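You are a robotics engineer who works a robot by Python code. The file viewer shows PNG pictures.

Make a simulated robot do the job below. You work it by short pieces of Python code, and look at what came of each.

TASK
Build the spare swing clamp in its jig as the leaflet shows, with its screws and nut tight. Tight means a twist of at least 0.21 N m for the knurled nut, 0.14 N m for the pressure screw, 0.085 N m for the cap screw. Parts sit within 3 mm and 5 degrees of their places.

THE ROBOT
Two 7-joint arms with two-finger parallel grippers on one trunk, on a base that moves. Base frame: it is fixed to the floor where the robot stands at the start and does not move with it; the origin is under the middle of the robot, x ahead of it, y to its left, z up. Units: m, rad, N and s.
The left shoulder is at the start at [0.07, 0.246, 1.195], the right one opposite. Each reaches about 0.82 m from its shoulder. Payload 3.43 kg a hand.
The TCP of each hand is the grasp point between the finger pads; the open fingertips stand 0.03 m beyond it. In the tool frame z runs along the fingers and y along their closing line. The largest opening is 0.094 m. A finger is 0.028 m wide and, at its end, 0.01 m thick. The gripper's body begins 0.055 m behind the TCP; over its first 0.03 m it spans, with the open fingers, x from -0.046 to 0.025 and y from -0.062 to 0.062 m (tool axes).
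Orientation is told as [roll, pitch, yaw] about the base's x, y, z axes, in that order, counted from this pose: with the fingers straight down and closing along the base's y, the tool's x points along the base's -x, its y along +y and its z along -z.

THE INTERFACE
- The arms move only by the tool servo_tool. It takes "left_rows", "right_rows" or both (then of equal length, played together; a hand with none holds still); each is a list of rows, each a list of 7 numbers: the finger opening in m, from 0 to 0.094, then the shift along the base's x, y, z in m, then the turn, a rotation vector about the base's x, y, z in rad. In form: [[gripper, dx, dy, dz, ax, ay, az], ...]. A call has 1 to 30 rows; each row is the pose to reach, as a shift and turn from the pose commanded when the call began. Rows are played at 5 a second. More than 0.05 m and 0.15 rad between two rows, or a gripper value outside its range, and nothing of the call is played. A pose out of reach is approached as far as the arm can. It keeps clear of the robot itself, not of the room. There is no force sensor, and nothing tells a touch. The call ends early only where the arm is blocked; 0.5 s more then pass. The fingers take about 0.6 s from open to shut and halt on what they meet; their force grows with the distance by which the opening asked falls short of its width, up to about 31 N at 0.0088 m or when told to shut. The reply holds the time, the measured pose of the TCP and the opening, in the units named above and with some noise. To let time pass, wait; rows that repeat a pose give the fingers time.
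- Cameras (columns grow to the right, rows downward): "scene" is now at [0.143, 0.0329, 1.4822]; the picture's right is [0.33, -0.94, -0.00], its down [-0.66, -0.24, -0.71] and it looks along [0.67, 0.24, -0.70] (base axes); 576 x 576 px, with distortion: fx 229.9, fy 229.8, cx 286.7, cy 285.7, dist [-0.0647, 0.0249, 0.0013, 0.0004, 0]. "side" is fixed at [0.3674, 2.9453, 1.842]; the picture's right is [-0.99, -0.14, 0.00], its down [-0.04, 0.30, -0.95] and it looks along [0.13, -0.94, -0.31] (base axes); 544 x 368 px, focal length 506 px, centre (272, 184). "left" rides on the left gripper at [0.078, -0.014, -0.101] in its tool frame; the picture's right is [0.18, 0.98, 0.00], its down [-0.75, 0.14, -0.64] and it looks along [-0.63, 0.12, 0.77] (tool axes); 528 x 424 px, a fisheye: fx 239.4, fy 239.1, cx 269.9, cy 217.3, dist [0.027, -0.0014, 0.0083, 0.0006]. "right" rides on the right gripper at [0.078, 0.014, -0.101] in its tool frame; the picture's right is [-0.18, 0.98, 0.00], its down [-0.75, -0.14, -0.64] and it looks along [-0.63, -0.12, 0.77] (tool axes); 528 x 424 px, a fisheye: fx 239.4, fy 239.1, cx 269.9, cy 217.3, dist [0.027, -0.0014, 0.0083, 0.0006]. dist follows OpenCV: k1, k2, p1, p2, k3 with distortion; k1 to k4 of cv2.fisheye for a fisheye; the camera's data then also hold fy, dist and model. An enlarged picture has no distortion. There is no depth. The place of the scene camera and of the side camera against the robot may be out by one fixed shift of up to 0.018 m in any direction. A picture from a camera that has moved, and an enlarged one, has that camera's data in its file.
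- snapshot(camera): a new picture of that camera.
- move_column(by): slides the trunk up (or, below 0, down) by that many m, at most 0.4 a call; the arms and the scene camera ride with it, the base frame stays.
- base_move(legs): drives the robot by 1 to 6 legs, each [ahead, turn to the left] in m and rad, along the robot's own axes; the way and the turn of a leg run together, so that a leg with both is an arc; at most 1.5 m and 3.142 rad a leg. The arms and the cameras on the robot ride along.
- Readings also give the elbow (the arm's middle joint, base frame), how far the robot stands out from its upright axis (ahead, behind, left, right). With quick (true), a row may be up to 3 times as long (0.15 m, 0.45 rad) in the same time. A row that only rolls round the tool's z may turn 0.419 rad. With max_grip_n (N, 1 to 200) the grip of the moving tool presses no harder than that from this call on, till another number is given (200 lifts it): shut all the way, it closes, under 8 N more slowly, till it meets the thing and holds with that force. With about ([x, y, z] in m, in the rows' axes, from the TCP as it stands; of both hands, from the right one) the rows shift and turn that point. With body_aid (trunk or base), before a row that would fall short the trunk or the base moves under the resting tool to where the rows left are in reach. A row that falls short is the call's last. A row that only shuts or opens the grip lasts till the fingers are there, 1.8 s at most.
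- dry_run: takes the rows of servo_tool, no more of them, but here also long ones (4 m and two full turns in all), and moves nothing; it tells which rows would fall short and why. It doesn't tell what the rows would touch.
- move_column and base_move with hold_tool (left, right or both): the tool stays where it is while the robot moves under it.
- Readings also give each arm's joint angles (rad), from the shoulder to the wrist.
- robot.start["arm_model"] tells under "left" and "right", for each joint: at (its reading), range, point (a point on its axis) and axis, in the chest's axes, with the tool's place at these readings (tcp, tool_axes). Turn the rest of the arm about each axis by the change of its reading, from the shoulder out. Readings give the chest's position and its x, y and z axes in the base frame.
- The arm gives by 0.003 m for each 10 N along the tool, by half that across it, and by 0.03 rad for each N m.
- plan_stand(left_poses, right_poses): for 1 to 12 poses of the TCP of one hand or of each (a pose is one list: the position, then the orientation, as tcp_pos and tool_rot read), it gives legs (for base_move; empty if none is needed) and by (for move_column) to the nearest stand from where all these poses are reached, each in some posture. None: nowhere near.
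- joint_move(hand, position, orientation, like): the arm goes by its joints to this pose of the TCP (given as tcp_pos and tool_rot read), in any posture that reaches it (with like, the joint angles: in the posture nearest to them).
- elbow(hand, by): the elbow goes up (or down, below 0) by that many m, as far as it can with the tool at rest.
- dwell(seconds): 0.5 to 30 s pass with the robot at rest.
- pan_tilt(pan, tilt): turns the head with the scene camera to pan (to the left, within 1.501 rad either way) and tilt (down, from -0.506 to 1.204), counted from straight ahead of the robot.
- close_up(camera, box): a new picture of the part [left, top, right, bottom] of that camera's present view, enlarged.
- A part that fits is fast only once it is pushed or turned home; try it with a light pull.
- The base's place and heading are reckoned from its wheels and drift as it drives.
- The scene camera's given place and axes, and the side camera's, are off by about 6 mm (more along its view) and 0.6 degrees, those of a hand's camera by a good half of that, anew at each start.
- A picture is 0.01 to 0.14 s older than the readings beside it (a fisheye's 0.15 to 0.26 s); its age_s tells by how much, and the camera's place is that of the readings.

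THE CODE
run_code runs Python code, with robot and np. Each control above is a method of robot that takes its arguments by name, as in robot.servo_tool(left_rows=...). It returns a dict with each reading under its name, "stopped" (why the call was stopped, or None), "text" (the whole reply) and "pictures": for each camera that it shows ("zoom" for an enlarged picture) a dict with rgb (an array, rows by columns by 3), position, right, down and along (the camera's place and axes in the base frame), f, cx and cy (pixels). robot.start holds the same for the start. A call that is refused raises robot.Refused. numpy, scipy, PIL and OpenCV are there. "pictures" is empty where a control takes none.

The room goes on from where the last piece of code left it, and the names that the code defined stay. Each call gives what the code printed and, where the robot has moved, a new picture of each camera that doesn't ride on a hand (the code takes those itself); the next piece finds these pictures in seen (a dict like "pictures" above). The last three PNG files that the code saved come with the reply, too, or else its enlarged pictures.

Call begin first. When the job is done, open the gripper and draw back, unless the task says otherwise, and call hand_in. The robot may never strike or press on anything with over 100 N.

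Request:
begin()

```text
The code runs in /workdir/runs/start0.
time: 0.0
left_tcp_pos: [0.4326, 0.3878, 1.1278]
left_tool_rot: [0.002, -0.001, 0.0]
left_opening: 0.0943
left_joint angles: [2.859, -0.106, -0.48, 1.923, 0.592, -1.206, -0.248]
left_elbow: [0.1749, 0.2294, 1.4663]
right_tcp_pos: [0.5131, -0.4079, 1.2294]
right_tool_rot: [-0.001, -0.002, 0.001]
right_opening: 0.0942
right_joint angles: [2.491, 0.965, 0.906, 1.361, 1.192, 2.265, 2.602]
right_elbow: [0.1964, -0.4691, 1.3305]
trunk travel left (down, up): [-0.775, 0.065]
robot x, y, heading: [0.0005, 0.0027, 0.002]
stands out: [0.571, 0.272, 0.449, 0.545]
chest position: [-0.0002, 0.0004, 1.1941]
chest axes: [[1.0, 0.0, -0.0001], [0.0, 1.0, 0.0001], [0.0001, -0.0001, 1.0]]
head pan, tilt: [0.34, 0.78]
at 0 s; pictures: scene, side
```

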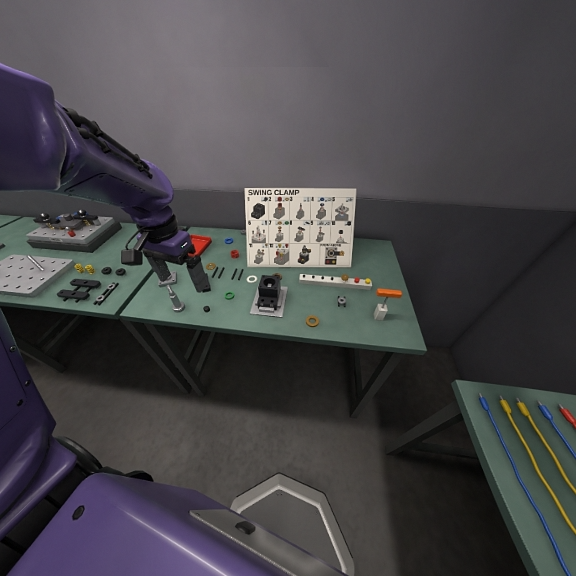

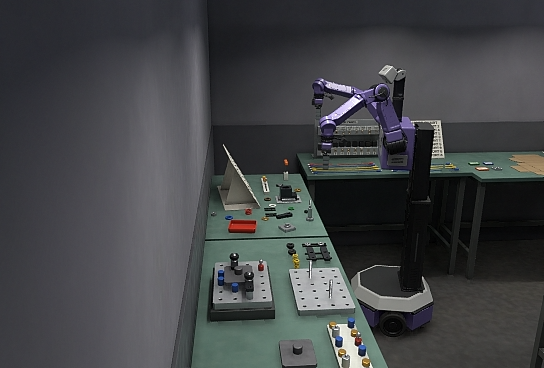

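```python
from PIL import Image
import cv2, time
def save(p,name): Image.fromarray(p['rgb'] if isinstance(p,dict) else p).save(name)
r=robot.close_up(camera='scene',box=[240,180,360,275]); save(r['pictures']['zoom'],'a.png'); print(r['text']); print({k:v for k,v in r['pictures']['zoom'].items() if k!='rgb'}, r['pictures']['zoom']['rgb'].shape)
r=robot.close_up(camera='scene',box=[140,220,280,330]); save(r['pictures']['zoom'],'b.png')
r=robot.close_up(camera='scene',box=[240,250,420,340]); save(r['pictures']['zoom'],'c.png')
print(robot.start.keys()); print(robot.start['arm_model'])
```

```text
4.71 times; it has an f, cx and cy of its own
{'position': array([0.143 , 0.0329, 1.4822]), 'right': array([ 3.346e-01, -9.424e-01, -1.000e-04]), 'down': array([-0.6629, -0.2353, -0.7107]), 'along': array([ 0.6697,  0.2379, -0.7035]), 'f': 1083.6, 'cx': 223.8, 'cy': 567.6, 'age_s': 0.04} (576, 576, 3)
dict_keys(['stopped', 'text', 'time', 'left_tcp_pos', 'left_tool_rot', 'left_opening', 'left_joint angles', 'left_elbow', 'right_tcp_pos', 'right_tool_rot', 'right_opening', 'right_joint angles', 'right_elbow', 'trunk travel left (down, up)', 'robot x, y, heading', 'stands out', 'chest position', 'chest axes', 'head pan, tilt', 'pictures', 'arm_model'])
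{'left': {'at': [2.8592, -0.10716, -0.48049, 1.92265, 0.59167, -1.2062, -0.24784], 'range': [[-1.15192, 2.96706], [-0.40143, 2.56563], [-2.56563, 2.56563], [0.03491, 2.51327], [-2.86234, 2.86234], [-2.86234, 2.86234], [-3.00197, 3.00197]], 'point': [[0.0698, 0.1772, 0.0001], [0.0698, 0.2464, 0.0001], [0.0939, 0.2371, 0.083], [0.1757, 0.2291, 0.2706], [0.269, 0.2809, 0.2399], [0.432, 0.3874, 0.1225], [0.4321, 0.3874, 0.0675]], 'axis': [[0.0, -1.0, 0.0001], [-0.9604, 0.0, 0.2785], [-0.2769, 0.1068, -0.9549], [-0.4176, 0.8817, 0.2197], [-0.717, -0.4683, 0.5164], [0.2111, -0.8399, 0.5001], [-0.0013, -0.0004, 1.0]], 'slides': [False, False, False, False, False, False, False], 'tcp': [0.4323, 0.3875, -0.0675], 'tool_axes': [[-1.0, 0.0007, -0.0013], [0.0007, 1.0, 0.0004], [0.0013, 0.0004, -1.0]]}, 'right': {'at': [2.49006, 0.96482, 0.90583, 1.36171, 1.19258, 2.26474, 2.60281], 'range': [[-1.15192, 2.96706], [-0.40143, 2.56563], [-2.56563, 2.56563], [0.03491, 2.51327], [-2.86234, 2.86234], [-2.86234, 2.86234], [-3.00197, 3.00197]], 'point': [[0.0698, -0.177, 0.0001], [0.0698, -0.2462, 0.0001], [0.0998, -0.3176, 0.0394], [0.196, -0.4709, 0.1354], [0.3007, -0.4688, 0.1724], [0.5134, -0.4079, 0.225], [0.5135, -0.4079, 0.17]], 'axis': [[0.0, -1.0, 0.0001], [0.7952, 0.0, -0.6063], [0.3453, -0.822, 0.4529], [-0.3182, 0.3515, 0.8804], [0.9353, 0.2679, 0.2312], [0.4452, 0.7434, -0.4991], [0.0018, 0.0004, -1.0]], 'slides': [False, False, False, False, False, False, False], 'tcp': [0.5138, -0.4078, 0.035], 'tool_axes': [[-1.0, -0.0001, -0.0018], [0.0, 1.0, 0.0004], [0.0018, 0.0004, -1.0]]}}
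at 0 s; pictures: a.png, b.png, c.png
```

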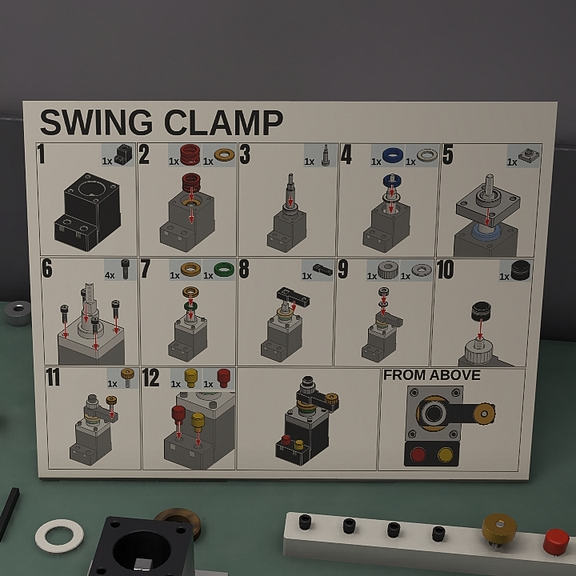

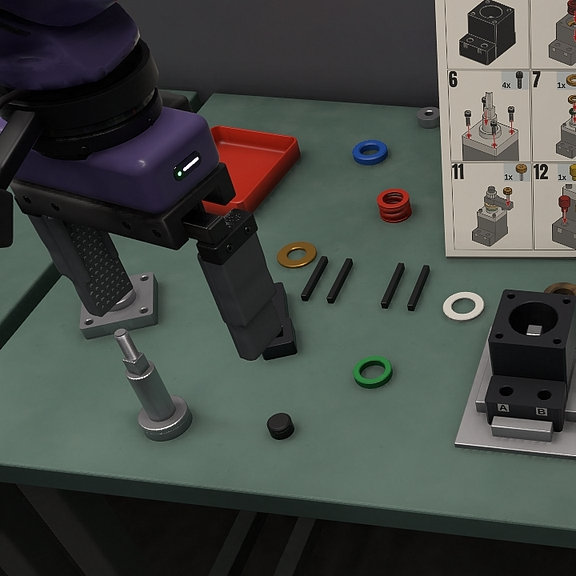

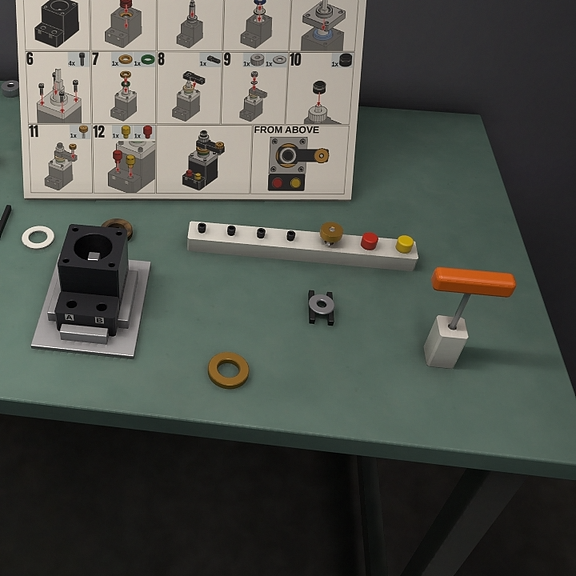

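```python
r=robot.close_up(camera='scene',box=[244,196,304,256]); save(r['pictures']['zoom'],'a.png'); print(r['text'])
r=robot.close_up(camera='scene',box=[298,196,358,256]); save(r['pictures']['zoom'],'b.png')
r=robot.close_up(camera='scene',box=[244,216,304,276]); save(r['pictures']['zoom'],'c.png')
```

```text
9.41 times; it has an f, cx and cy of its own
at 0 s; pictures: a.png, b.png, c.png
```

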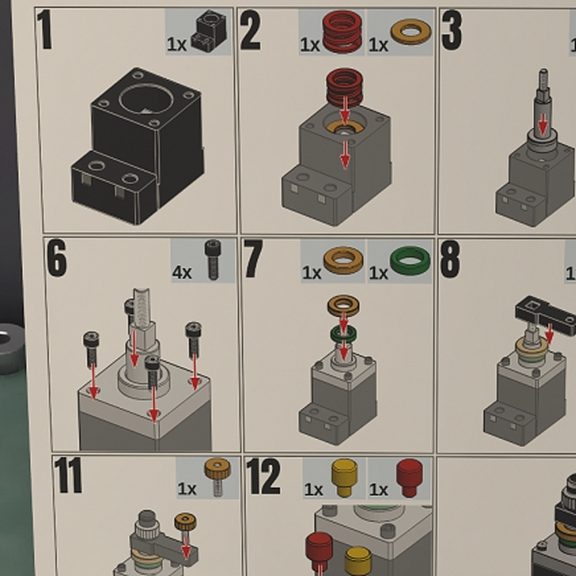

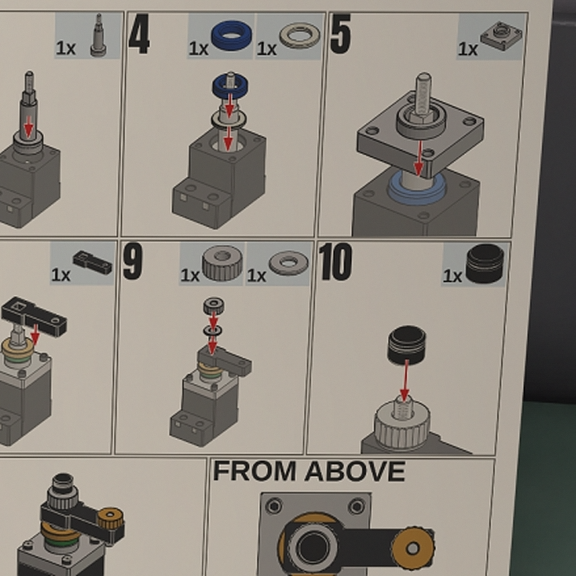

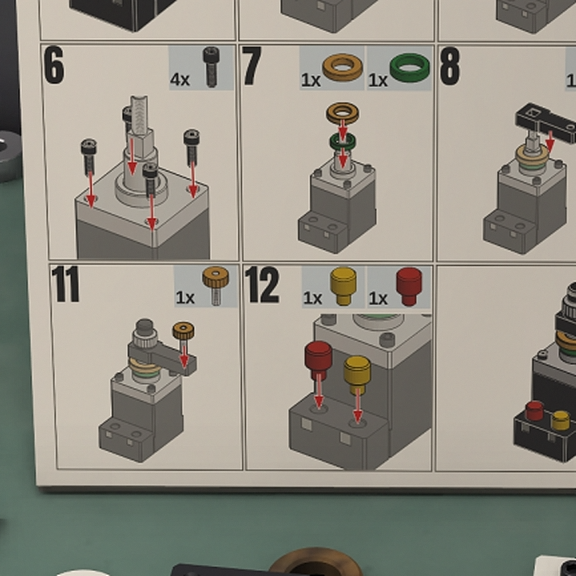

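```python
r=robot.close_up(camera='scene',box=[288,228,352,272]); save(r['pictures']['zoom'],'a.png'); print(r['text'])
r=robot.close_up(camera='side',box=[205,135,335,245]); save(r['pictures']['zoom'],'b.png')
r=robot.close_up(camera='scene',box=[20,200,140,320]); save(r['pictures']['zoom'],'c.png')
```

```text
8.91 times; it has an f, cx and cy of its own
at 0 s; pictures: a.png, b.png, c.png
```

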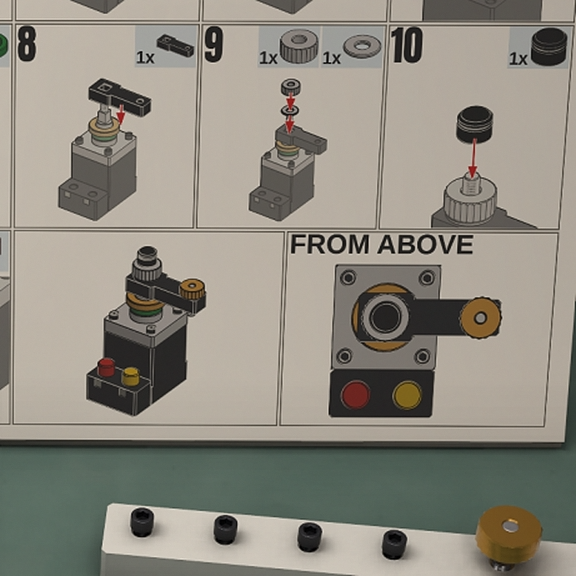

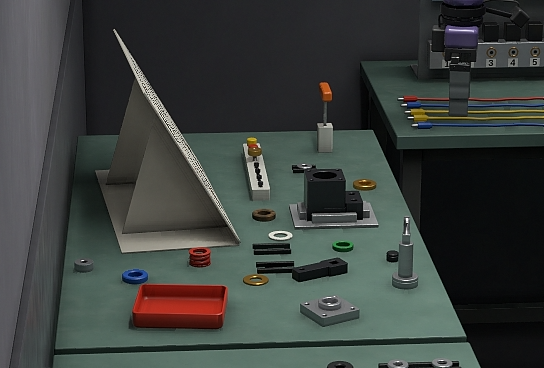

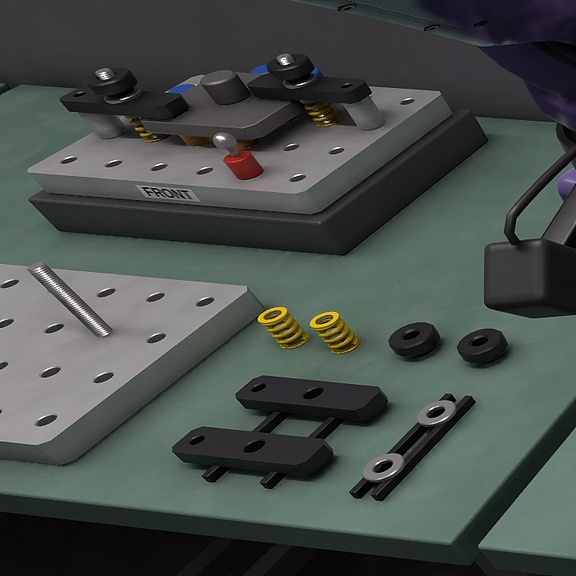

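```python
from scipy.spatial.transform import Rotation as Rot
from scipy.optimize import least_squares
np.set_printoptions(precision=4,suppress=True,linewidth=160)
def ray(p,uv):
    u,v=uv
    fy=p.get('fy',p['f'])
    if 'dist' in p and p.get('dist') is not None:
        K=np.array([[p['f'],0,p['cx']],[0,fy,p['cy']],[0,0,1.]])
        pt=np.array([[[u,v]]],float)
        if 'fish' in str(p.get('model')): x,y=cv2.fisheye.undistortPoints(pt,K,np.array(p['dist'],float))[0,0]
        else: x,y=cv2.undistortPoints(pt,K,np.array(p['dist'],float))[0,0]
    else: x=(u-p['cx'])/p['f']; y=(v-p['cy'])/fy
    d=np.array(p['along'])+x*np.array(p['right'])+y*np.array(p['down'])
    return np.array(p['position'],float),d/np.linalg.norm(d)
def onz(p,uv,z):
    o,d=ray(p,uv); return o+d*(z-o[2])/d[2]
def tri(rays):
    A=np.zeros((3,3));b=np.zeros(3)
    for o,d in rays:
        M=np.eye(3)-np.outer(d,d);A+=M;b+=M@o
    X=np.linalg.solve(A,b)
    return X,[float(np.linalg.norm(np.cross(X-o,d))) for o,d in rays]
for k,v in robot.start['pictures'].items(): print(k,{a:b for a,b in v.items() if a!='rgb'})
sb=robot.close_up(camera='scene',box=[140,220,280,330])['pictures']['zoom']
sc=robot.close_up(camera='scene',box=[240,250,420,340])['pictures']['zoom']
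sd=robot.close_up(camera='side',box=[205,135,335,245])['pictures']['zoom']
for n,p,a,b in [('green',sb,(372,371),(343,245)),('white',sb,(463,305),(280,235)),('brassw',sb,(296,254),(256,279)),('blue',sb,(370,150),(135,274)),('nut',sb,(428,113),(84,262)),('spring',sb,(394,197),(200,250)),('cap',sb,(280,421),(392,253)),('pistontop',sb,(121,333),(407,218)),('brassring',sc,(228,368),(364,183)),('body',sc,(93,244),(325,173)),('key',sc,(474,278),(325,88))]:
    print(n,*tri([ray(p,a),ray(sd,b)]))
```

```text
scene {'position': array([0.143 , 0.0329, 1.4822]), 'right': array([ 0.3346, -0.9424, -0.0001]), 'down': array([-0.6629, -0.2353, -0.7107]), 'along': array([ 0.6697,  0.2379, -0.7035]), 'f': 229.9, 'cx': 286.7, 'cy': 285.7, 'fy': 229.8, 'dist': array([-0.0647,  0.0249,  0.0013,  0.0004,  0.    ]), 'model': 'radial', 'age_s': 0.04}
right {'position': array([ 0.4374, -0.3927,  1.331 ]), 'right': array([0.1843, 0.9829, 0.002 ]), 'down': array([ 0.7532, -0.1424,  0.6421]), 'along': array([ 0.6314, -0.1169, -0.7666]), 'f': 239.4, 'cx': 269.9, 'cy': 217.3, 'fy': 239.1, 'dist': array([ 0.027 , -0.0014,  0.0083,  0.0006]), 'model': 'fisheye', 'age_s': 0.177}
left {'position': array([0.3549, 0.373 , 1.226 ]), 'right': array([-0.1838,  0.9829,  0.0019]), 'down': array([0.7532, 0.1397, 0.6427]), 'along': array([ 0.6315,  0.1196, -0.7661]), 'f': 239.4, 'cx': 269.9, 'cy': 217.3, 'fy': 239.1, 'dist': array([ 0.027 , -0.0014,  0.0083,  0.0006]), 'model': 'fisheye', 'age_s': 0.23}
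side {'position': array([0.3674, 2.9453, 1.842 ]), 'right': array([-0.9907, -0.136 ,  0.    ]), 'down': array([-0.0418,  0.3047, -0.9515]), 'along': array([ 0.1294, -0.9427, -0.3076]), 'f': 505.5, 'cx': 272.0, 'cy': 184.0, 'age_s': 0.112}
green [0.6066 0.4152 0.8814] [0.005021017318966229, 0.005021017318966203]
white [0.7143 0.3776 0.8791] [0.004651859249689734, 0.0046518592496895645]
brassw [0.7252 0.5724 0.8792] [0.0037898735665971997, 0.00378987356659723]
blue [0.91   0.5913 0.8849] [0.00319020865192856, 0.003190208651928338]
nut [0.9979 0.5612 0.8889] [0.002394328360668828, 0.0023943283606689685]
spring [0.8236 0.51   0.8979] [0.003398645965472164, 0.00339864596547201]
cap [0.525  0.4552 0.8875] [0.004898882439758702, 0.004898882439758621]
pistontop [0.4981 0.5541 0.983 ] [0.003912185754621656, 0.003912185754621615]
brassring [0.5993 0.1046 0.8821] [0.006498425880851757, 0.006498425880851858]
body [0.6525 0.2738 0.9545] [0.004688370795268276, 0.004688370795268356]
key [ 0.6932 -0.0999  0.9961] [0.007197707495525161, 0.007197707495525026]
at 0 s; pictures: 011_zoom.png, 012_zoom.png, 013_zoom.png
```

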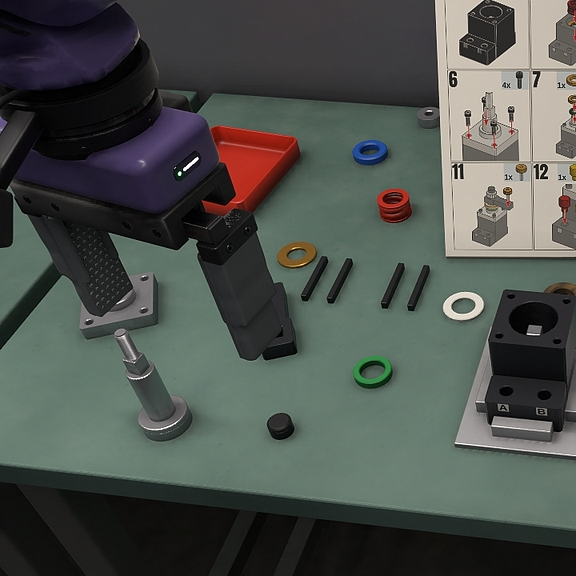

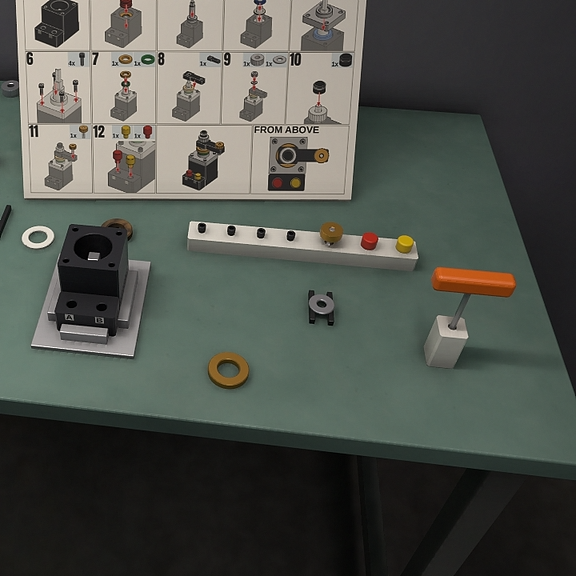

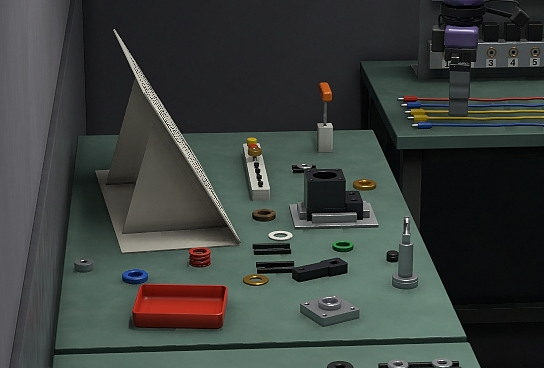

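```python
S=robot.start['pictures']['scene']
for uv in [(122,315),(427,349),(391,240),(190,225)]: print(onz(S,uv,0.876))
for uv in [(247,266),(351,268)]: print('leaflet bottom',onz(S,uv,0.876))
print(tri([ray(S,(245,188)),ray(sd,(114,30))]),tri([ray(S,(356,188)),ray(sd,(114,30))]))
for uv in [(31,346),(134,357),(150,262)]: print('jig',onz(sc,uv,0.88))
print('right table',onz(S,(453,381),0.876),onz(S,(540,576),0.876))
for k in ['left','right']:
    save(robot.snapshot(camera=k)['pictures'][k],k+'.png')
```

```text
[0.3991 0.72   0.876 ]
[ 0.6073 -0.247   0.876 ]
[ 1.1801 -0.1278  0.876 ]
[0.9767 0.8657 0.876 ]
leaflet bottom [0.7741 0.4305 0.876 ]
leaflet bottom [0.9051 0.0247 0.876 ]
(array([0.9389, 0.4693, 1.1888]), [0.055015062778251175, 0.05501506277825086]) (array([1.0565, 0.0766, 1.1421]), [0.001207779410085766, 0.0012077794100859385])
jig [0.5511 0.3085 0.88  ]
jig [0.5738 0.2011 0.88  ]
jig [0.7112 0.2319 0.88  ]
right table [ 0.5258 -0.3083  0.876 ] [ 0.2228 -0.379   0.876 ]
at 0 s; pictures: left.png, right.png
```

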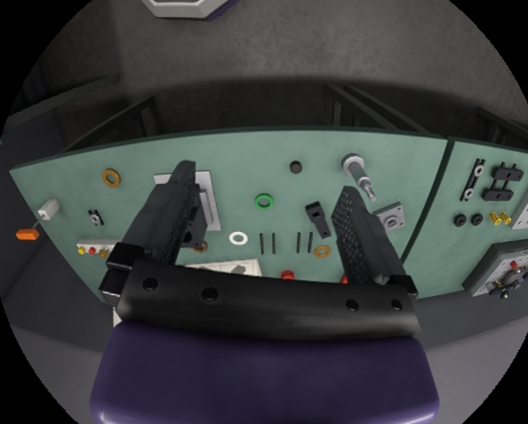

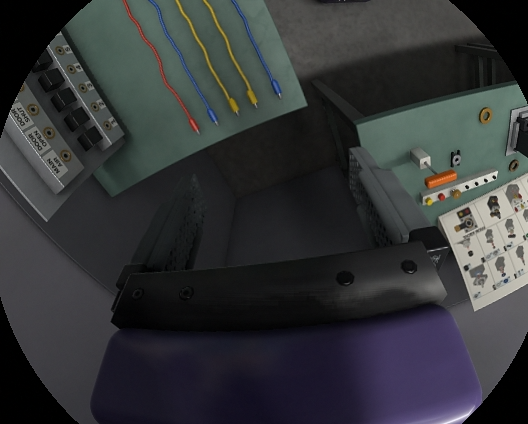

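```python
r=robot.base_move(legs=[[0,0.69],[0.282,0],[0,-0.48]])
print(r['text'])
r=robot.pan_tilt(pan=0.1,tilt=0.85); print(r['head pan, tilt'])
```

```text
time: 5.7
left_tcp_pos: [0.5519, 0.656, 1.1268]
left_tool_rot: [0.002, -0.001, 0.225]
left_opening: 0.0943
left_joint angles: [2.859, -0.106, -0.48, 1.923, 0.59, -1.204, -0.248]
left_elbow: [0.337, 0.4436, 1.4638]
right_tcp_pos: [0.8097, -0.1014, 1.2298]
right_tool_rot: [0.002, -0.001, 0.228]
right_opening: 0.0942
right_joint angles: [2.491, 0.965, 0.906, 1.363, 1.192, 2.265, 2.604]
right_elbow: [0.5151, -0.2312, 1.3275]
trunk travel left (down, up): [-0.775, 0.065]
robot x, y, heading: [0.2159, 0.1801, 0.227]
stands out: [0.571, 0.272, 0.449, 0.546]
chest position: [0.2172, 0.1817, 1.1947]
chest axes: [[0.9745, 0.2243, 0.0], [-0.2243, 0.9745, 0.0007], [0.0001, -0.0006, 1.0]]
head pan, tilt: [0.34, 0.78]
[0.101, 0.848]
at 7 s; pictures: scene, side
```

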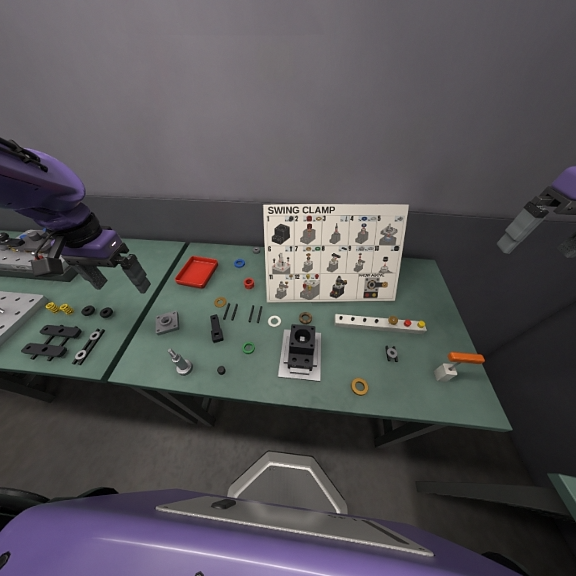

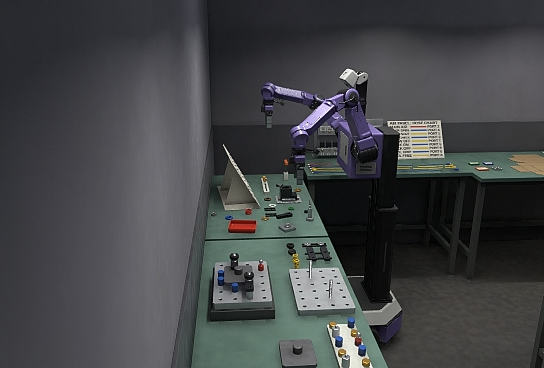

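```python
def zoom(cam,box,name=None):
    p=robot.close_up(camera=cam,box=[float(x) for x in box])['pictures']['zoom']
    if name: save(p,name)
    return p
z1=zoom('scene',[255,295,345,385],'a.png')
z2=zoom('scene',[150,270,270,390],'b.png')
z3=zoom('scene',[330,280,490,410],'c.png')
```

```text
at 7 s; pictures: a.png, b.png, c.png
```

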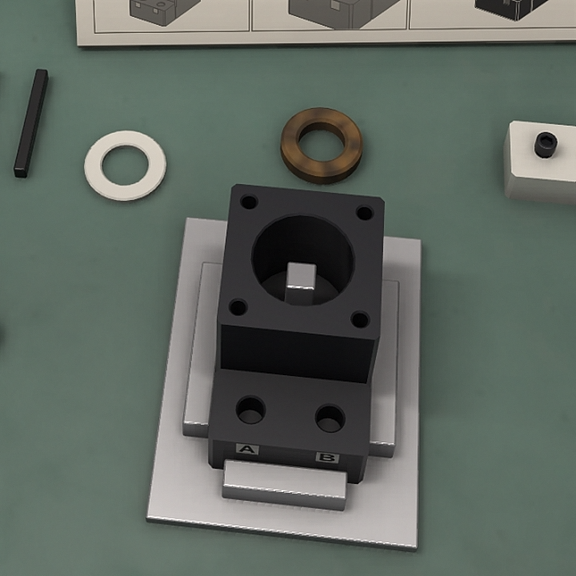

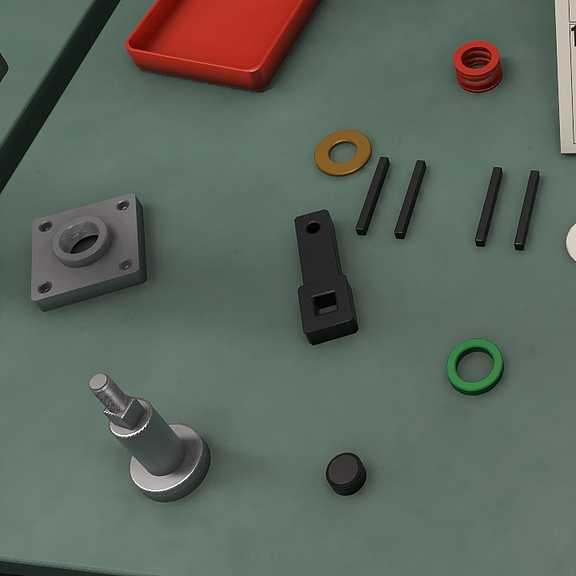

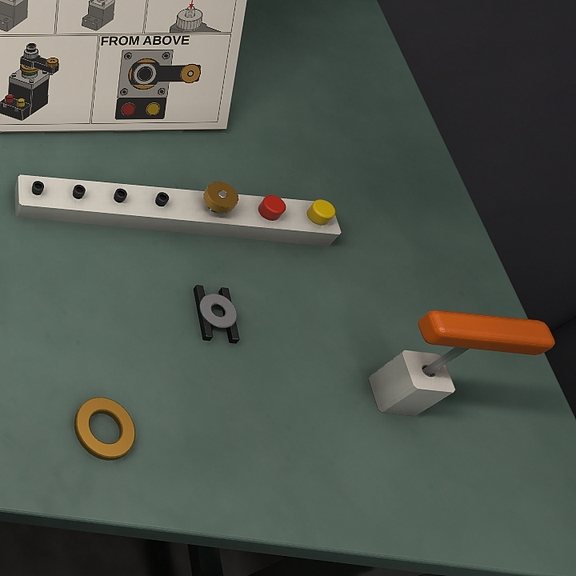

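```python
H0=0.21; O0=np.array([0.2159,0.1801,0.])
RW=Rot.from_euler('z',H0).as_matrix()
R0=np.diag([-1.,1,-1])
def toW(p): return RW.T@(np.array(p,float)-O0)
def toB(p): return RW@np.array(p,float)+O0
def Rz(a): return Rot.from_euler('z',a).as_matrix()
def Ry(a): return Rot.from_euler('y',a).as_matrix()
def Rx(a): return Rot.from_euler('x',a).as_matrix()
D=np.pi/180
def ori(yaw=0,pitch=0,roll=0):  # degrees, W frame; pitch<0 : fingers lean forward (+x)
    return Rz(yaw*D)@Ry(pitch*D)@Rx(roll*D)@R0
def eul(R): return Rot.from_matrix(R@R0).as_euler('xyz')[::-1]/D  # yaw,pitch,roll
def pose_of(r,h):
    return toW(r[h+'_tcp_pos']), RW.T@Rot.from_euler('xyz',r[h+'_tool_rot']).as_matrix()@R0
def picW(p):
    q=dict(p); q['position']=toW(p['position'])
    for k in ['right','down','along']: q[k]=RW.T@np.array(p[k])
    return q
LAST={}
def rd(n=1):
    rs=[robot.dwell(seconds=0.5) for i in range(n)]; LAST['r']=rs[-1]; return rs
def meas(h,n=3):
    rs=rd(n); ps=[pose_of(r,h) for r in rs]
    return np.mean([p for p,_ in ps],0), Rot.from_matrix([R for _,R in ps]).mean().as_matrix()
rs=rd(10)
for h in ['left','right']:
    print(np.array([list(r[h+'_tcp_pos'])+list(r[h+'_tool_rot'])+[r[h+'_opening']] for r in rs]))
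r=robot.snapshot(camera='left'); print(r.keys(), r['text'])
print([robot.snapshot(camera='left')['pictures']['left']['position'] for i in range(4)])
print(rs[0]['left_joint angles'], type(rs[0]['left_tcp_pos']))
z1,z2,z3=picW(z1),picW(z2),picW(z3)
for n,p,uv,z in [('bore',z1,(303,260),0.9545),('white',z1,(125,165),.878),('brown',z1,(321,141),.883),('brassw',z2,(343,152),.878),('spring',z2,(477,57),.897),('green',z2,(475,365),.881),('cap',z2,(346,468),.888),('piston',z2,(170,460),.887),('cover',z2,(84,250),.888),('arm sq',z2,(325,302),.888),('arm hole',z2,(313,227),.888),('brassring',z3,(105,426),.881),('steelw',z3,(218,310),.883),('key',z3,(487,330),.998),('screw1',z3,(38,186),.905),('yellow',z3,(321,209),.905)]:
    print(n,onz(p,uv,z))
S=picW(seen['scene'])
for n,uv in [('blue',(239,263)),('nut',(256,248)),('edgeL',(110,381)),('edgeR',(511,429)),('leafL',(267,302)),('leafR',(396,301))]: print(n,onz(S,uv,.88))
```

```text
[[ 0.5519  0.6565  1.1265  0.     -0.001   0.225   0.0943]
 [ 0.5519  0.6567  1.1267  0.     -0.001   0.225   0.0943]
 [ 0.5519  0.6567  1.1267  0.     -0.001   0.225   0.0943]
 [ 0.5519  0.6567  1.1267  0.     -0.001   0.225   0.0943]
 [ 0.5519  0.6567  1.1267  0.     -0.001   0.225   0.0943]
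 [ 0.5519  0.6567  1.1267  0.     -0.001   0.225   0.0943]
 [ 0.5519  0.6567  1.1267  0.     -0.001   0.225   0.0943]
 [ 0.5519  0.6566  1.1267  0.     -0.001   0.225   0.0943]
 [ 0.5519  0.6567  1.1267  0.     -0.001   0.225   0.0943]
 [ 0.5519  0.6567  1.1267  0.     -0.001   0.225   0.0943]]
[[ 0.8092 -0.0997  1.2295  0.     -0.001   0.228   0.0942]
 [ 0.8092 -0.0996  1.2295  0.     -0.001   0.228   0.0942]
 [ 0.8092 -0.0996  1.2295  0.     -0.001   0.228   0.0942]
 [ 0.8092 -0.0996  1.2295  0.     -0.001   0.228   0.0942]
 [ 0.8092 -0.0996  1.2295  0.     -0.001   0.228   0.0942]
 [ 0.8092 -0.0996  1.2295  0.     -0.001   0.228   0.0942]
 [ 0.8092 -0.0996  1.2295  0.     -0.001   0.228   0.0942]
 [ 0.8092 -0.0996  1.2295  0.     -0.001   0.228   0.0942]
 [ 0.8092 -0.0996  1.2295  0.     -0.001   0.228   0.0942]
 [ 0.8092 -0.0996  1.2295  0.     -0.001   0.228   0.0942]]
dict_keys(['stopped', 'text', 'taken', 'pictures']) taken
[array([0.479 , 0.6255, 1.2269]), array([0.479 , 0.6255, 1.2269]), array([0.479 , 0.6255, 1.2269]), array([0.479 , 0.6255, 1.2269])]
[2.859, -0.106, -0.48, 1.923, 0.59, -1.204, -0.248] <class 'list'>
bore [0.4359 0.0071 0.9545]
white [0.5198 0.0953 0.878 ]
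brown [0.5413 0.0021 0.883 ]
brassw [0.5716 0.2831 0.878 ]
spring [0.6545 0.2037 0.897 ]
green [0.4232 0.1538 0.881 ]
cap [0.3513 0.2093 0.888 ]
piston [0.3445 0.3086 0.887 ]
cover [0.4685 0.4194 0.888 ]
arm sq [0.4502 0.2538 0.888 ]
arm hole [0.5026 0.2791 0.888 ]
brassring [ 0.3521 -0.1471  0.881 ]
steelw [ 0.452  -0.2442  0.883 ]
key [ 0.3985 -0.36    0.998 ]
screw1 [ 0.5386 -0.1021  0.905 ]
yellow [ 0.5432 -0.3377  0.905 ]
blue [0.7585 0.2679 0.88  ]
nut [0.8532 0.2219 0.88  ]
edgeL [0.2849 0.4923 0.88  ]
edgeR [ 0.2927 -0.4856  0.88  ]
leafL [0.5879 0.13   0.88  ]
leafR [ 0.641  -0.2916  0.88  ]
at 12 s; pictures: scene, side
```

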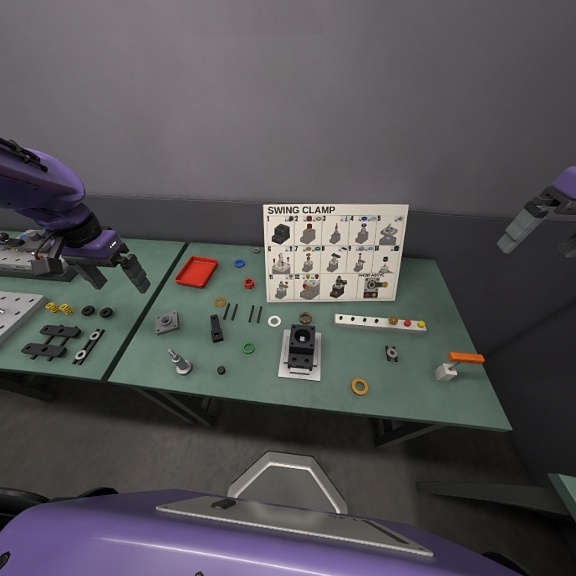

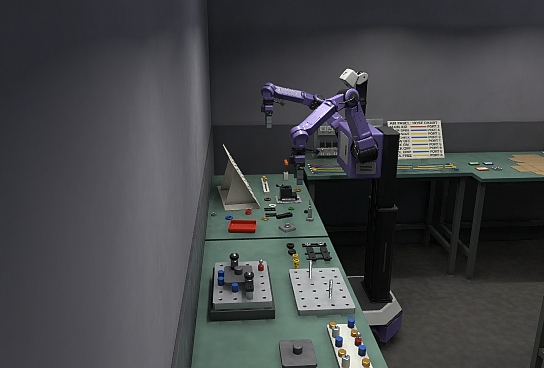

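```python
r=LAST['r']
CMD={h:pose_of(r,h) for h in ['left','right']}
G={'left':0.094,'right':0.094}
def cur(h): return pose_of(LAST['r'],h)
def mkrows(h,poses,g=None):
    p0,R_0=CMD[h]; rows=[]
    for ps in poses:
        p,R=ps[0],ps[1]; gg=ps[2] if len(ps)>2 else (G[h] if g is None else g)
        rows.append([float(gg)]+[float(x) for x in RW@(np.array(p)-p0)]+[float(x) for x in RW@Rot.from_matrix(R@R_0.T).as_rotvec()])
    return rows
def play(h,poses,g=None,**kw):
    r=None
    for i in range(0,len(poses),30):
        ch=poses[i:i+30]; rows=mkrows(h,ch,g)
        r=robot.servo_tool(**{h+'_rows':rows},**kw); LAST['r']=r; G[h]=rows[-1][0]
        if r['stopped']:
            print('STOPPED',r['stopped']); CMD[h]=pose_of(r,h); raise RuntimeError('stopped: '+str(r['stopped']))
        CMD[h]=(np.array(ch[-1][0],float),ch[-1][1])
    return r
def interp(a,b,step=0.03,rs=0.12,nmin=1):
    (p0,Ra),(p1,Rb)=a,b; p1=np.array(p1,float)
    rv=Rot.from_matrix(Rb@Ra.T).as_rotvec()
    n=int(max(nmin,np.ceil(np.linalg.norm(p1-p0)/step-1e-9),np.ceil(np.linalg.norm(rv)/rs-1e-9)))
    return [(p0+(p1-p0)*k/n,Rot.from_rotvec(rv*k/n).as_matrix()@Ra) for k in range(1,n+1)]
def move(h,p=None,R=None,g=None,step=0.03,rs=0.12,hold=1,**kw):
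    p=CMD[h][0] if p is None else np.array(p,float); R=CMD[h][1] if R is None else R
    ps=interp(CMD[h],(p,R),step,rs); ps+= [ps[-1]]*hold
    return play(h,ps,g,**kw)
def rel(h,d,**kw): return move(h,CMD[h][0]+np.array(d,float),**kw)
def grip(h,g,n=5,**kw): return play(h,[CMD[h]]*n,g,**kw)
def show(h):
    p,R=cur(h); print(h,'at',p,'ypr',eul(R).round(2),'open',LAST['r'][h+'_opening'],'| meas-cmd mm',((p-CMD[h][0])*1e3).round(1),'q',LAST['r'][h+'_joint angles'])
def dry(h,p,R):
    return robot.dry_run(**{h+'_rows':mkrows(h,[(p,R)])})['text']
def snap(cam,name=None):
    p=picW(robot.snapshot(camera=cam)['pictures'][cam])
    if cam in CMD: p['tcp']=cur(cam)
    if name: save(p,name)
    return p
def zoom(cam,box,name=None):
    p=picW(robot.close_up(camera=cam,box=[float(x) for x in box])['pictures']['zoom'])
    if cam in CMD: p['tcp']=cur(cam)
    if name: save(p,name)
    return p
def proj(p,X):
    X=np.atleast_2d(X)-p['position']; C=np.stack([X@p['right'],X@p['down'],X@p['along']],1)
    fy=p.get('fy',p['f'])
    if p.get('dist') is not None:
        K=np.array([[p['f'],0,p['cx']],[0,fy,p['cy']],[0,0,1.]])
        if 'fish' in str(p.get('model')): return cv2.fisheye.projectPoints(C[None],np.zeros(3),np.zeros(3),K,np.array(p['dist'],float))[0][0]
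        return cv2.projectPoints(C,np.zeros(3),np.zeros(3),K,np.array(p['dist'],float))[0][:,0]
    return np.stack([p['cx']+p['f']*C[:,0]/C[:,2],p['cy']+fy*C[:,1]/C[:,2]],1)
print(dry('left',[0.45,0.1,1.08],ori(0)))
move('left',[0.45,0.1,1.08],ori(0)); show('left')
rd(); show('left')
p=snap('left','a.png')
```

```text
every row is in reach
left at [0.4497 0.1014 1.0804] ypr [-0.06  0.06  0.17] open 0.0943 | meas-cmd mm [-0.3  1.4  0.4] q [2.806, -0.141, 0.363, 1.881, 0.288, -1.051, 0.649]
left at [0.4497 0.1014 1.0804] ypr [-0.06  0.06  0.11] open 0.0943 | meas-cmd mm [-0.3  1.4  0.4] q [2.808, -0.14, 0.363, 1.883, 0.288, -1.051, 0.648]
at 15 s; pictures: scene, side, a.png
```

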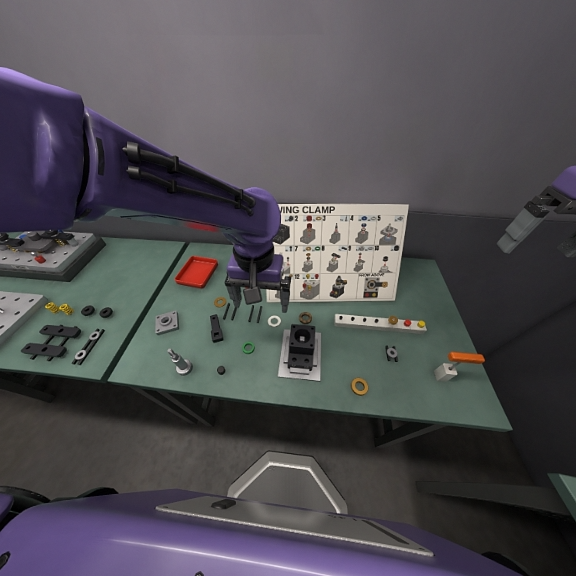

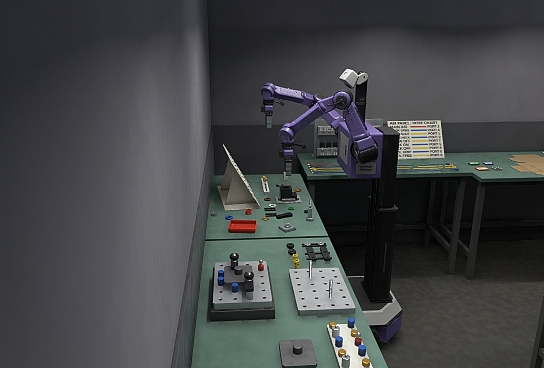

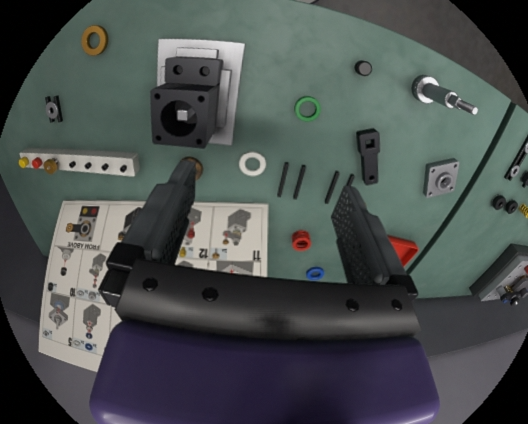

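```python
def look(cam,X,size,name=None,base=None):
    b=base if base is not None else snap(cam)
    X=np.array(X,float); uv=proj(b,X)[0]; d=np.linalg.norm(X-b['position'])
    hs=b['f']*size/d/2
    H,Wd=b['rgb'].shape[:2]
    box=[max(0,uv[0]-hs),max(0,uv[1]-hs),min(Wd,uv[0]+hs),min(H,uv[1]+hs)]
    return zoom(cam,box,name)
a=look('left',[0.4359,0.0071,0.9545],0.09,'a.png',p); print({k:v for k,v in a.items() if k!='rgb'},a['rgb'].shape)
b=look('left',[0.3445,0.3086,0.93],0.13,'b.png',p);print({k:v for k,v in b.items() if k!='rgb'})
c=look('left',[0.52,0.095,0.878],0.06,'c.png',p)
print({k:v for k,v in p.items() if k!='rgb'})
```

```text
{'position': array([0.3716, 0.0849, 1.1783]), 'right': array([-0.1831,  0.9831,  0.0038]), 'down': array([0.7532, 0.1377, 0.6432]), 'along': array([ 0.6319,  0.1206, -0.7657]), 'f': 951.6, 'cx': 721.7, 'cy': 805.2, 'age_s': 0.228, 'tcp': (array([0.4497, 0.1014, 1.0804]), array([[-1.   ,  0.001, -0.001],
       [ 0.001,  1.   ,  0.002],
       [ 0.001,  0.002, -1.   ]]))} (528, 528, 3)
{'position': array([0.3716, 0.0849, 1.1783]), 'right': array([-0.1831,  0.9831,  0.0038]), 'down': array([0.7532, 0.1377, 0.6432]), 'along': array([ 0.6319,  0.1206, -0.7657]), 'f': 302.0, 'cx': -119.8, 'cy': 647.5, 'age_s': 0.228, 'tcp': (array([0.4497, 0.1014, 1.0804]), array([[-1.   ,  0.001, -0.001],
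       [ 0.001,  1.   ,  0.002],
       [ 0.001,  0.002, -1.   ]]))}
{'position': array([0.3716, 0.0849, 1.1783]), 'right': array([-0.1831,  0.9831,  0.0038]), 'down': array([0.7532, 0.1377, 0.6432]), 'along': array([ 0.6319,  0.1206, -0.7657]), 'f': 239.4, 'cx': 269.9, 'cy': 217.3, 'fy': 239.1, 'dist': array([ 0.027 , -0.0014,  0.0083,  0.0006]), 'model': 'fisheye', 'age_s': 0.228, 'tcp': (array([0.4497, 0.1014, 1.0804]), array([[-1.   ,  0.001, -0.001],
       [ 0.001,  1.   ,  0.002],
       [ 0.001,  0.002, -1.   ]]))}
at 15 s; pictures: a.png, b.png, c.png
```

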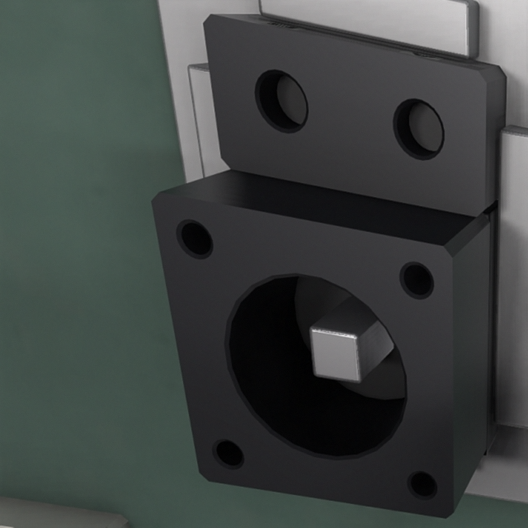

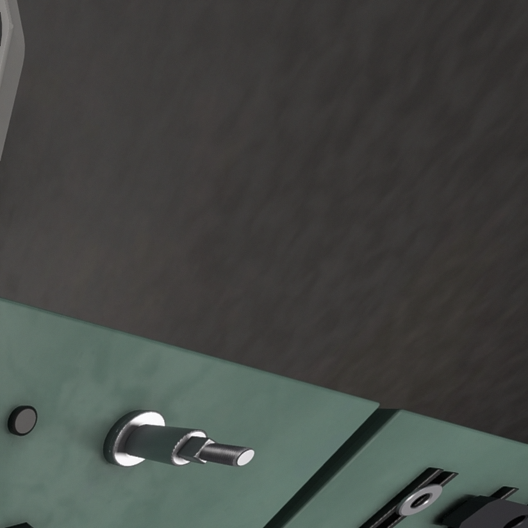

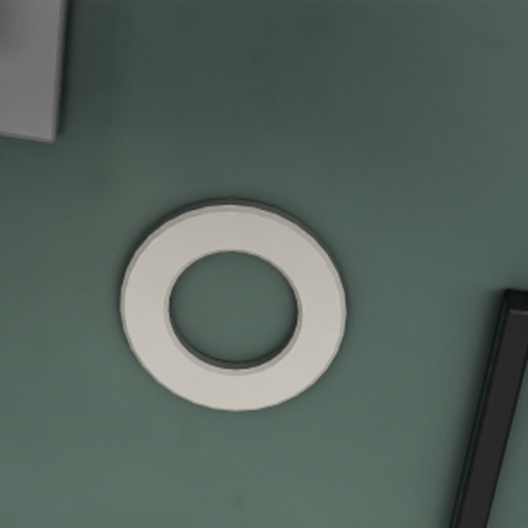

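```python
FE={'body':([0.436,0.007,0.9545],0.08),'white':([0.52,0.095,0.878],0.06),'green':([0.423,0.154,0.881],0.06),'brown':([0.541,0.002,0.883],0.06)}
def collect(h,poses,FE):
    out=[]
    for P,R in poses:
        t=dry(h,P,R)
        if 'every row is in reach' not in t: print('skip',P,eul(R),t); continue
        move(h,P,R); rd(2); b=snap(h); d={'base':b,'cmd':CMD[h],'r':LAST['r']}
        for n,(X,s) in FE.items():
            uv=proj(b,X)[0]
            if 40<uv[0]<490 and 15<uv[1]<270 and (np.array(X)-b['position'])@b['along']>0.05:
                d[n]=look(h,X,s,base=b)
        p,Rm=cur(h)
        Rc=np.stack([b['right'],b['down'],b['along']],1)
        print(np.array(P),eul(R).round(),'meas-cmd',((p-CMD[h][0])*1e3).round(1),(Rot.from_matrix(Rm@CMD[h][1].T).as_rotvec()*1e3).round(1),'cam in tool',(Rm.T@(b['position']-p)*1e3).round(1),(Rot.from_matrix(Rm.T@Rc).as_rotvec()*1e3).round(1),[k for k in d if k in FE])
        out.append(d)
    return out
posesL=[([0.45,0.06,1.06],ori(0)),([0.46,0.0,1.03],ori(0)),([0.44,0.01,1.02],ori(0)),([0.46,0.05,1.05],ori(-45)),([0.44,0.0,1.03],ori(-45)),([0.45,0.02,1.05],ori(-90)),([0.45,0.0,1.03],ori(-90)),([0.44,0.04,1.05],ori(-135)),([0.45,0.05,1.05],ori(-60,-15)),([0.45,0.04,1.05],ori(0,-20)),([0.47,0.05,1.05],ori(0,15)),([0.47,0.05,1.04],ori(45)),([0.45,0.06,1.04],ori(90)),([0.45,0.1,1.06],ori(0))]
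CL=collect('left',posesL,FE)
ims=[cv2.resize(d['body']['rgb'],(264,264)) for d in CL if 'body' in d]
while len(ims)%4: ims.append(ims[0]*0)
save(np.vstack([np.hstack(ims[i:i+4]) for i in range(0,len(ims),4)]),'a.png')
```

```text
[0.45 0.06 1.06] [0. 0. 0.] meas-cmd [ 0.1 -0.7  0.1] [ 2.  1. -1.] cam in tool [ 78.1 -14.9 -97.6] [-581.1 -483.2 1325.3] ['body', 'white', 'green', 'brown']
[0.46 0.   1.03] [0. 0. 0.] meas-cmd [-1.3 -0.6 -0.4] [ 2.  1. -1.] cam in tool [ 78.6 -14.9 -99.9] [-580.  -482.  1325.4] ['body', 'white', 'green', 'brown']
[0.44 0.01 1.02] [0. 0. 0.] meas-cmd [-1.1 -0.8  0.9] [ 2.  1. -1.] cam in tool [ 77.3 -14.  -98.2] [-580.4 -479.6 1326.6] ['body', 'white', 'green', 'brown']
[0.46 0.05 1.05] [-45.   0.   0.] meas-cmd [-0.6 -0.1 -0.4] [-2.1  0.7 -0.6] cam in tool [ 78.2 -14.8 -99.6] [-579.5 -482.1 1326.2] ['body', 'white', 'green', 'brown']
[0.44 0.   1.03] [-45.   0.   0.] meas-cmd [-0.8  0.2 -0.4] [-3.5 -0.7 -0.6] cam in tool [  76.8  -14.8 -100.1] [-579.9 -478.3 1328.1] ['body', 'white', 'green', 'brown']
[0.45 0.02 1.05] [-90.   0.   0.] meas-cmd [-0.3  0.3 -0.9] [-3.   1.   2.8] cam in tool [  77.2  -13.6 -100.7] [-579.2 -480.  1325.4] ['body', 'white', 'brown']
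[0.45 0.   1.03] [-90.   0.   0.] meas-cmd [ 0.2 -1.  -0.1] [-3.   1.   2.8] cam in tool [ 78.  -14.7 -99.2] [-578.8 -480.6 1324.7] ['body', 'white', 'brown']
[0.44 0.04 1.05] [-135.    0.    0.] meas-cmd [-0.9 -1.3 -0.7] [-2.8 -1.4  6.2] cam in tool [  77.9  -14.8 -100.2] [-578.8 -484.3 1326.3] ['body', 'white', 'green', 'brown']
[0.45 0.05 1.05] [-60. -15.  -0.] meas-cmd [ 0.6 -0.7 -0.5] [-0.7  0.7  5.9] cam in tool [  78.7  -15.5 -100.7] [-582.  -481.9 1326.7] ['body', 'white', 'brown']
[0.45 0.04 1.05] [  0. -20.   0.] meas-cmd [-0.6 -0.6  0.5] [-1.9  1.1 -1.7] cam in tool [ 77.8 -14.1 -99.8] [-581.5 -482.3 1324.8] ['body', 'white', 'green', 'brown']
[0.47 0.05 1.05] [ 0. 15.  0.] meas-cmd [ 0.4  0.3 -0.4] [-1.  -4.8 -3.7] cam in tool [ 78.3 -14.6 -99.9] [-579.5 -479.7 1323.4] ['body', 'white', 'green', 'brown']
[0.47 0.05 1.04] [45.  0.  0.] meas-cmd [-0.9 -1.1  0. ] [-1.4 -4.2 -0.4] cam in tool [ 78.1 -14.3 -99.8] [-581.2 -481.7 1326.8] ['body', 'white', 'green', 'brown']
[0.45 0.06 1.04] [90.  0.  0.] meas-cmd [ 0.1 -0.8 -0.7] [-0.  -3.  -3.8] cam in tool [ 77.6 -14.3 -99.4] [-581.  -483.5 1325.6] ['body', 'white', 'green', 'brown']
[0.45 0.1  1.06] [0. 0. 0.] meas-cmd [-0.9 -0.5 -1. ] [-2.  1.  0.] cam in tool [  77.1  -13.7 -100.8] [-579.6 -484.5 1325.2] ['body', 'white', 'green', 'brown']
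at 54 s; pictures: scene, side, a.png
```

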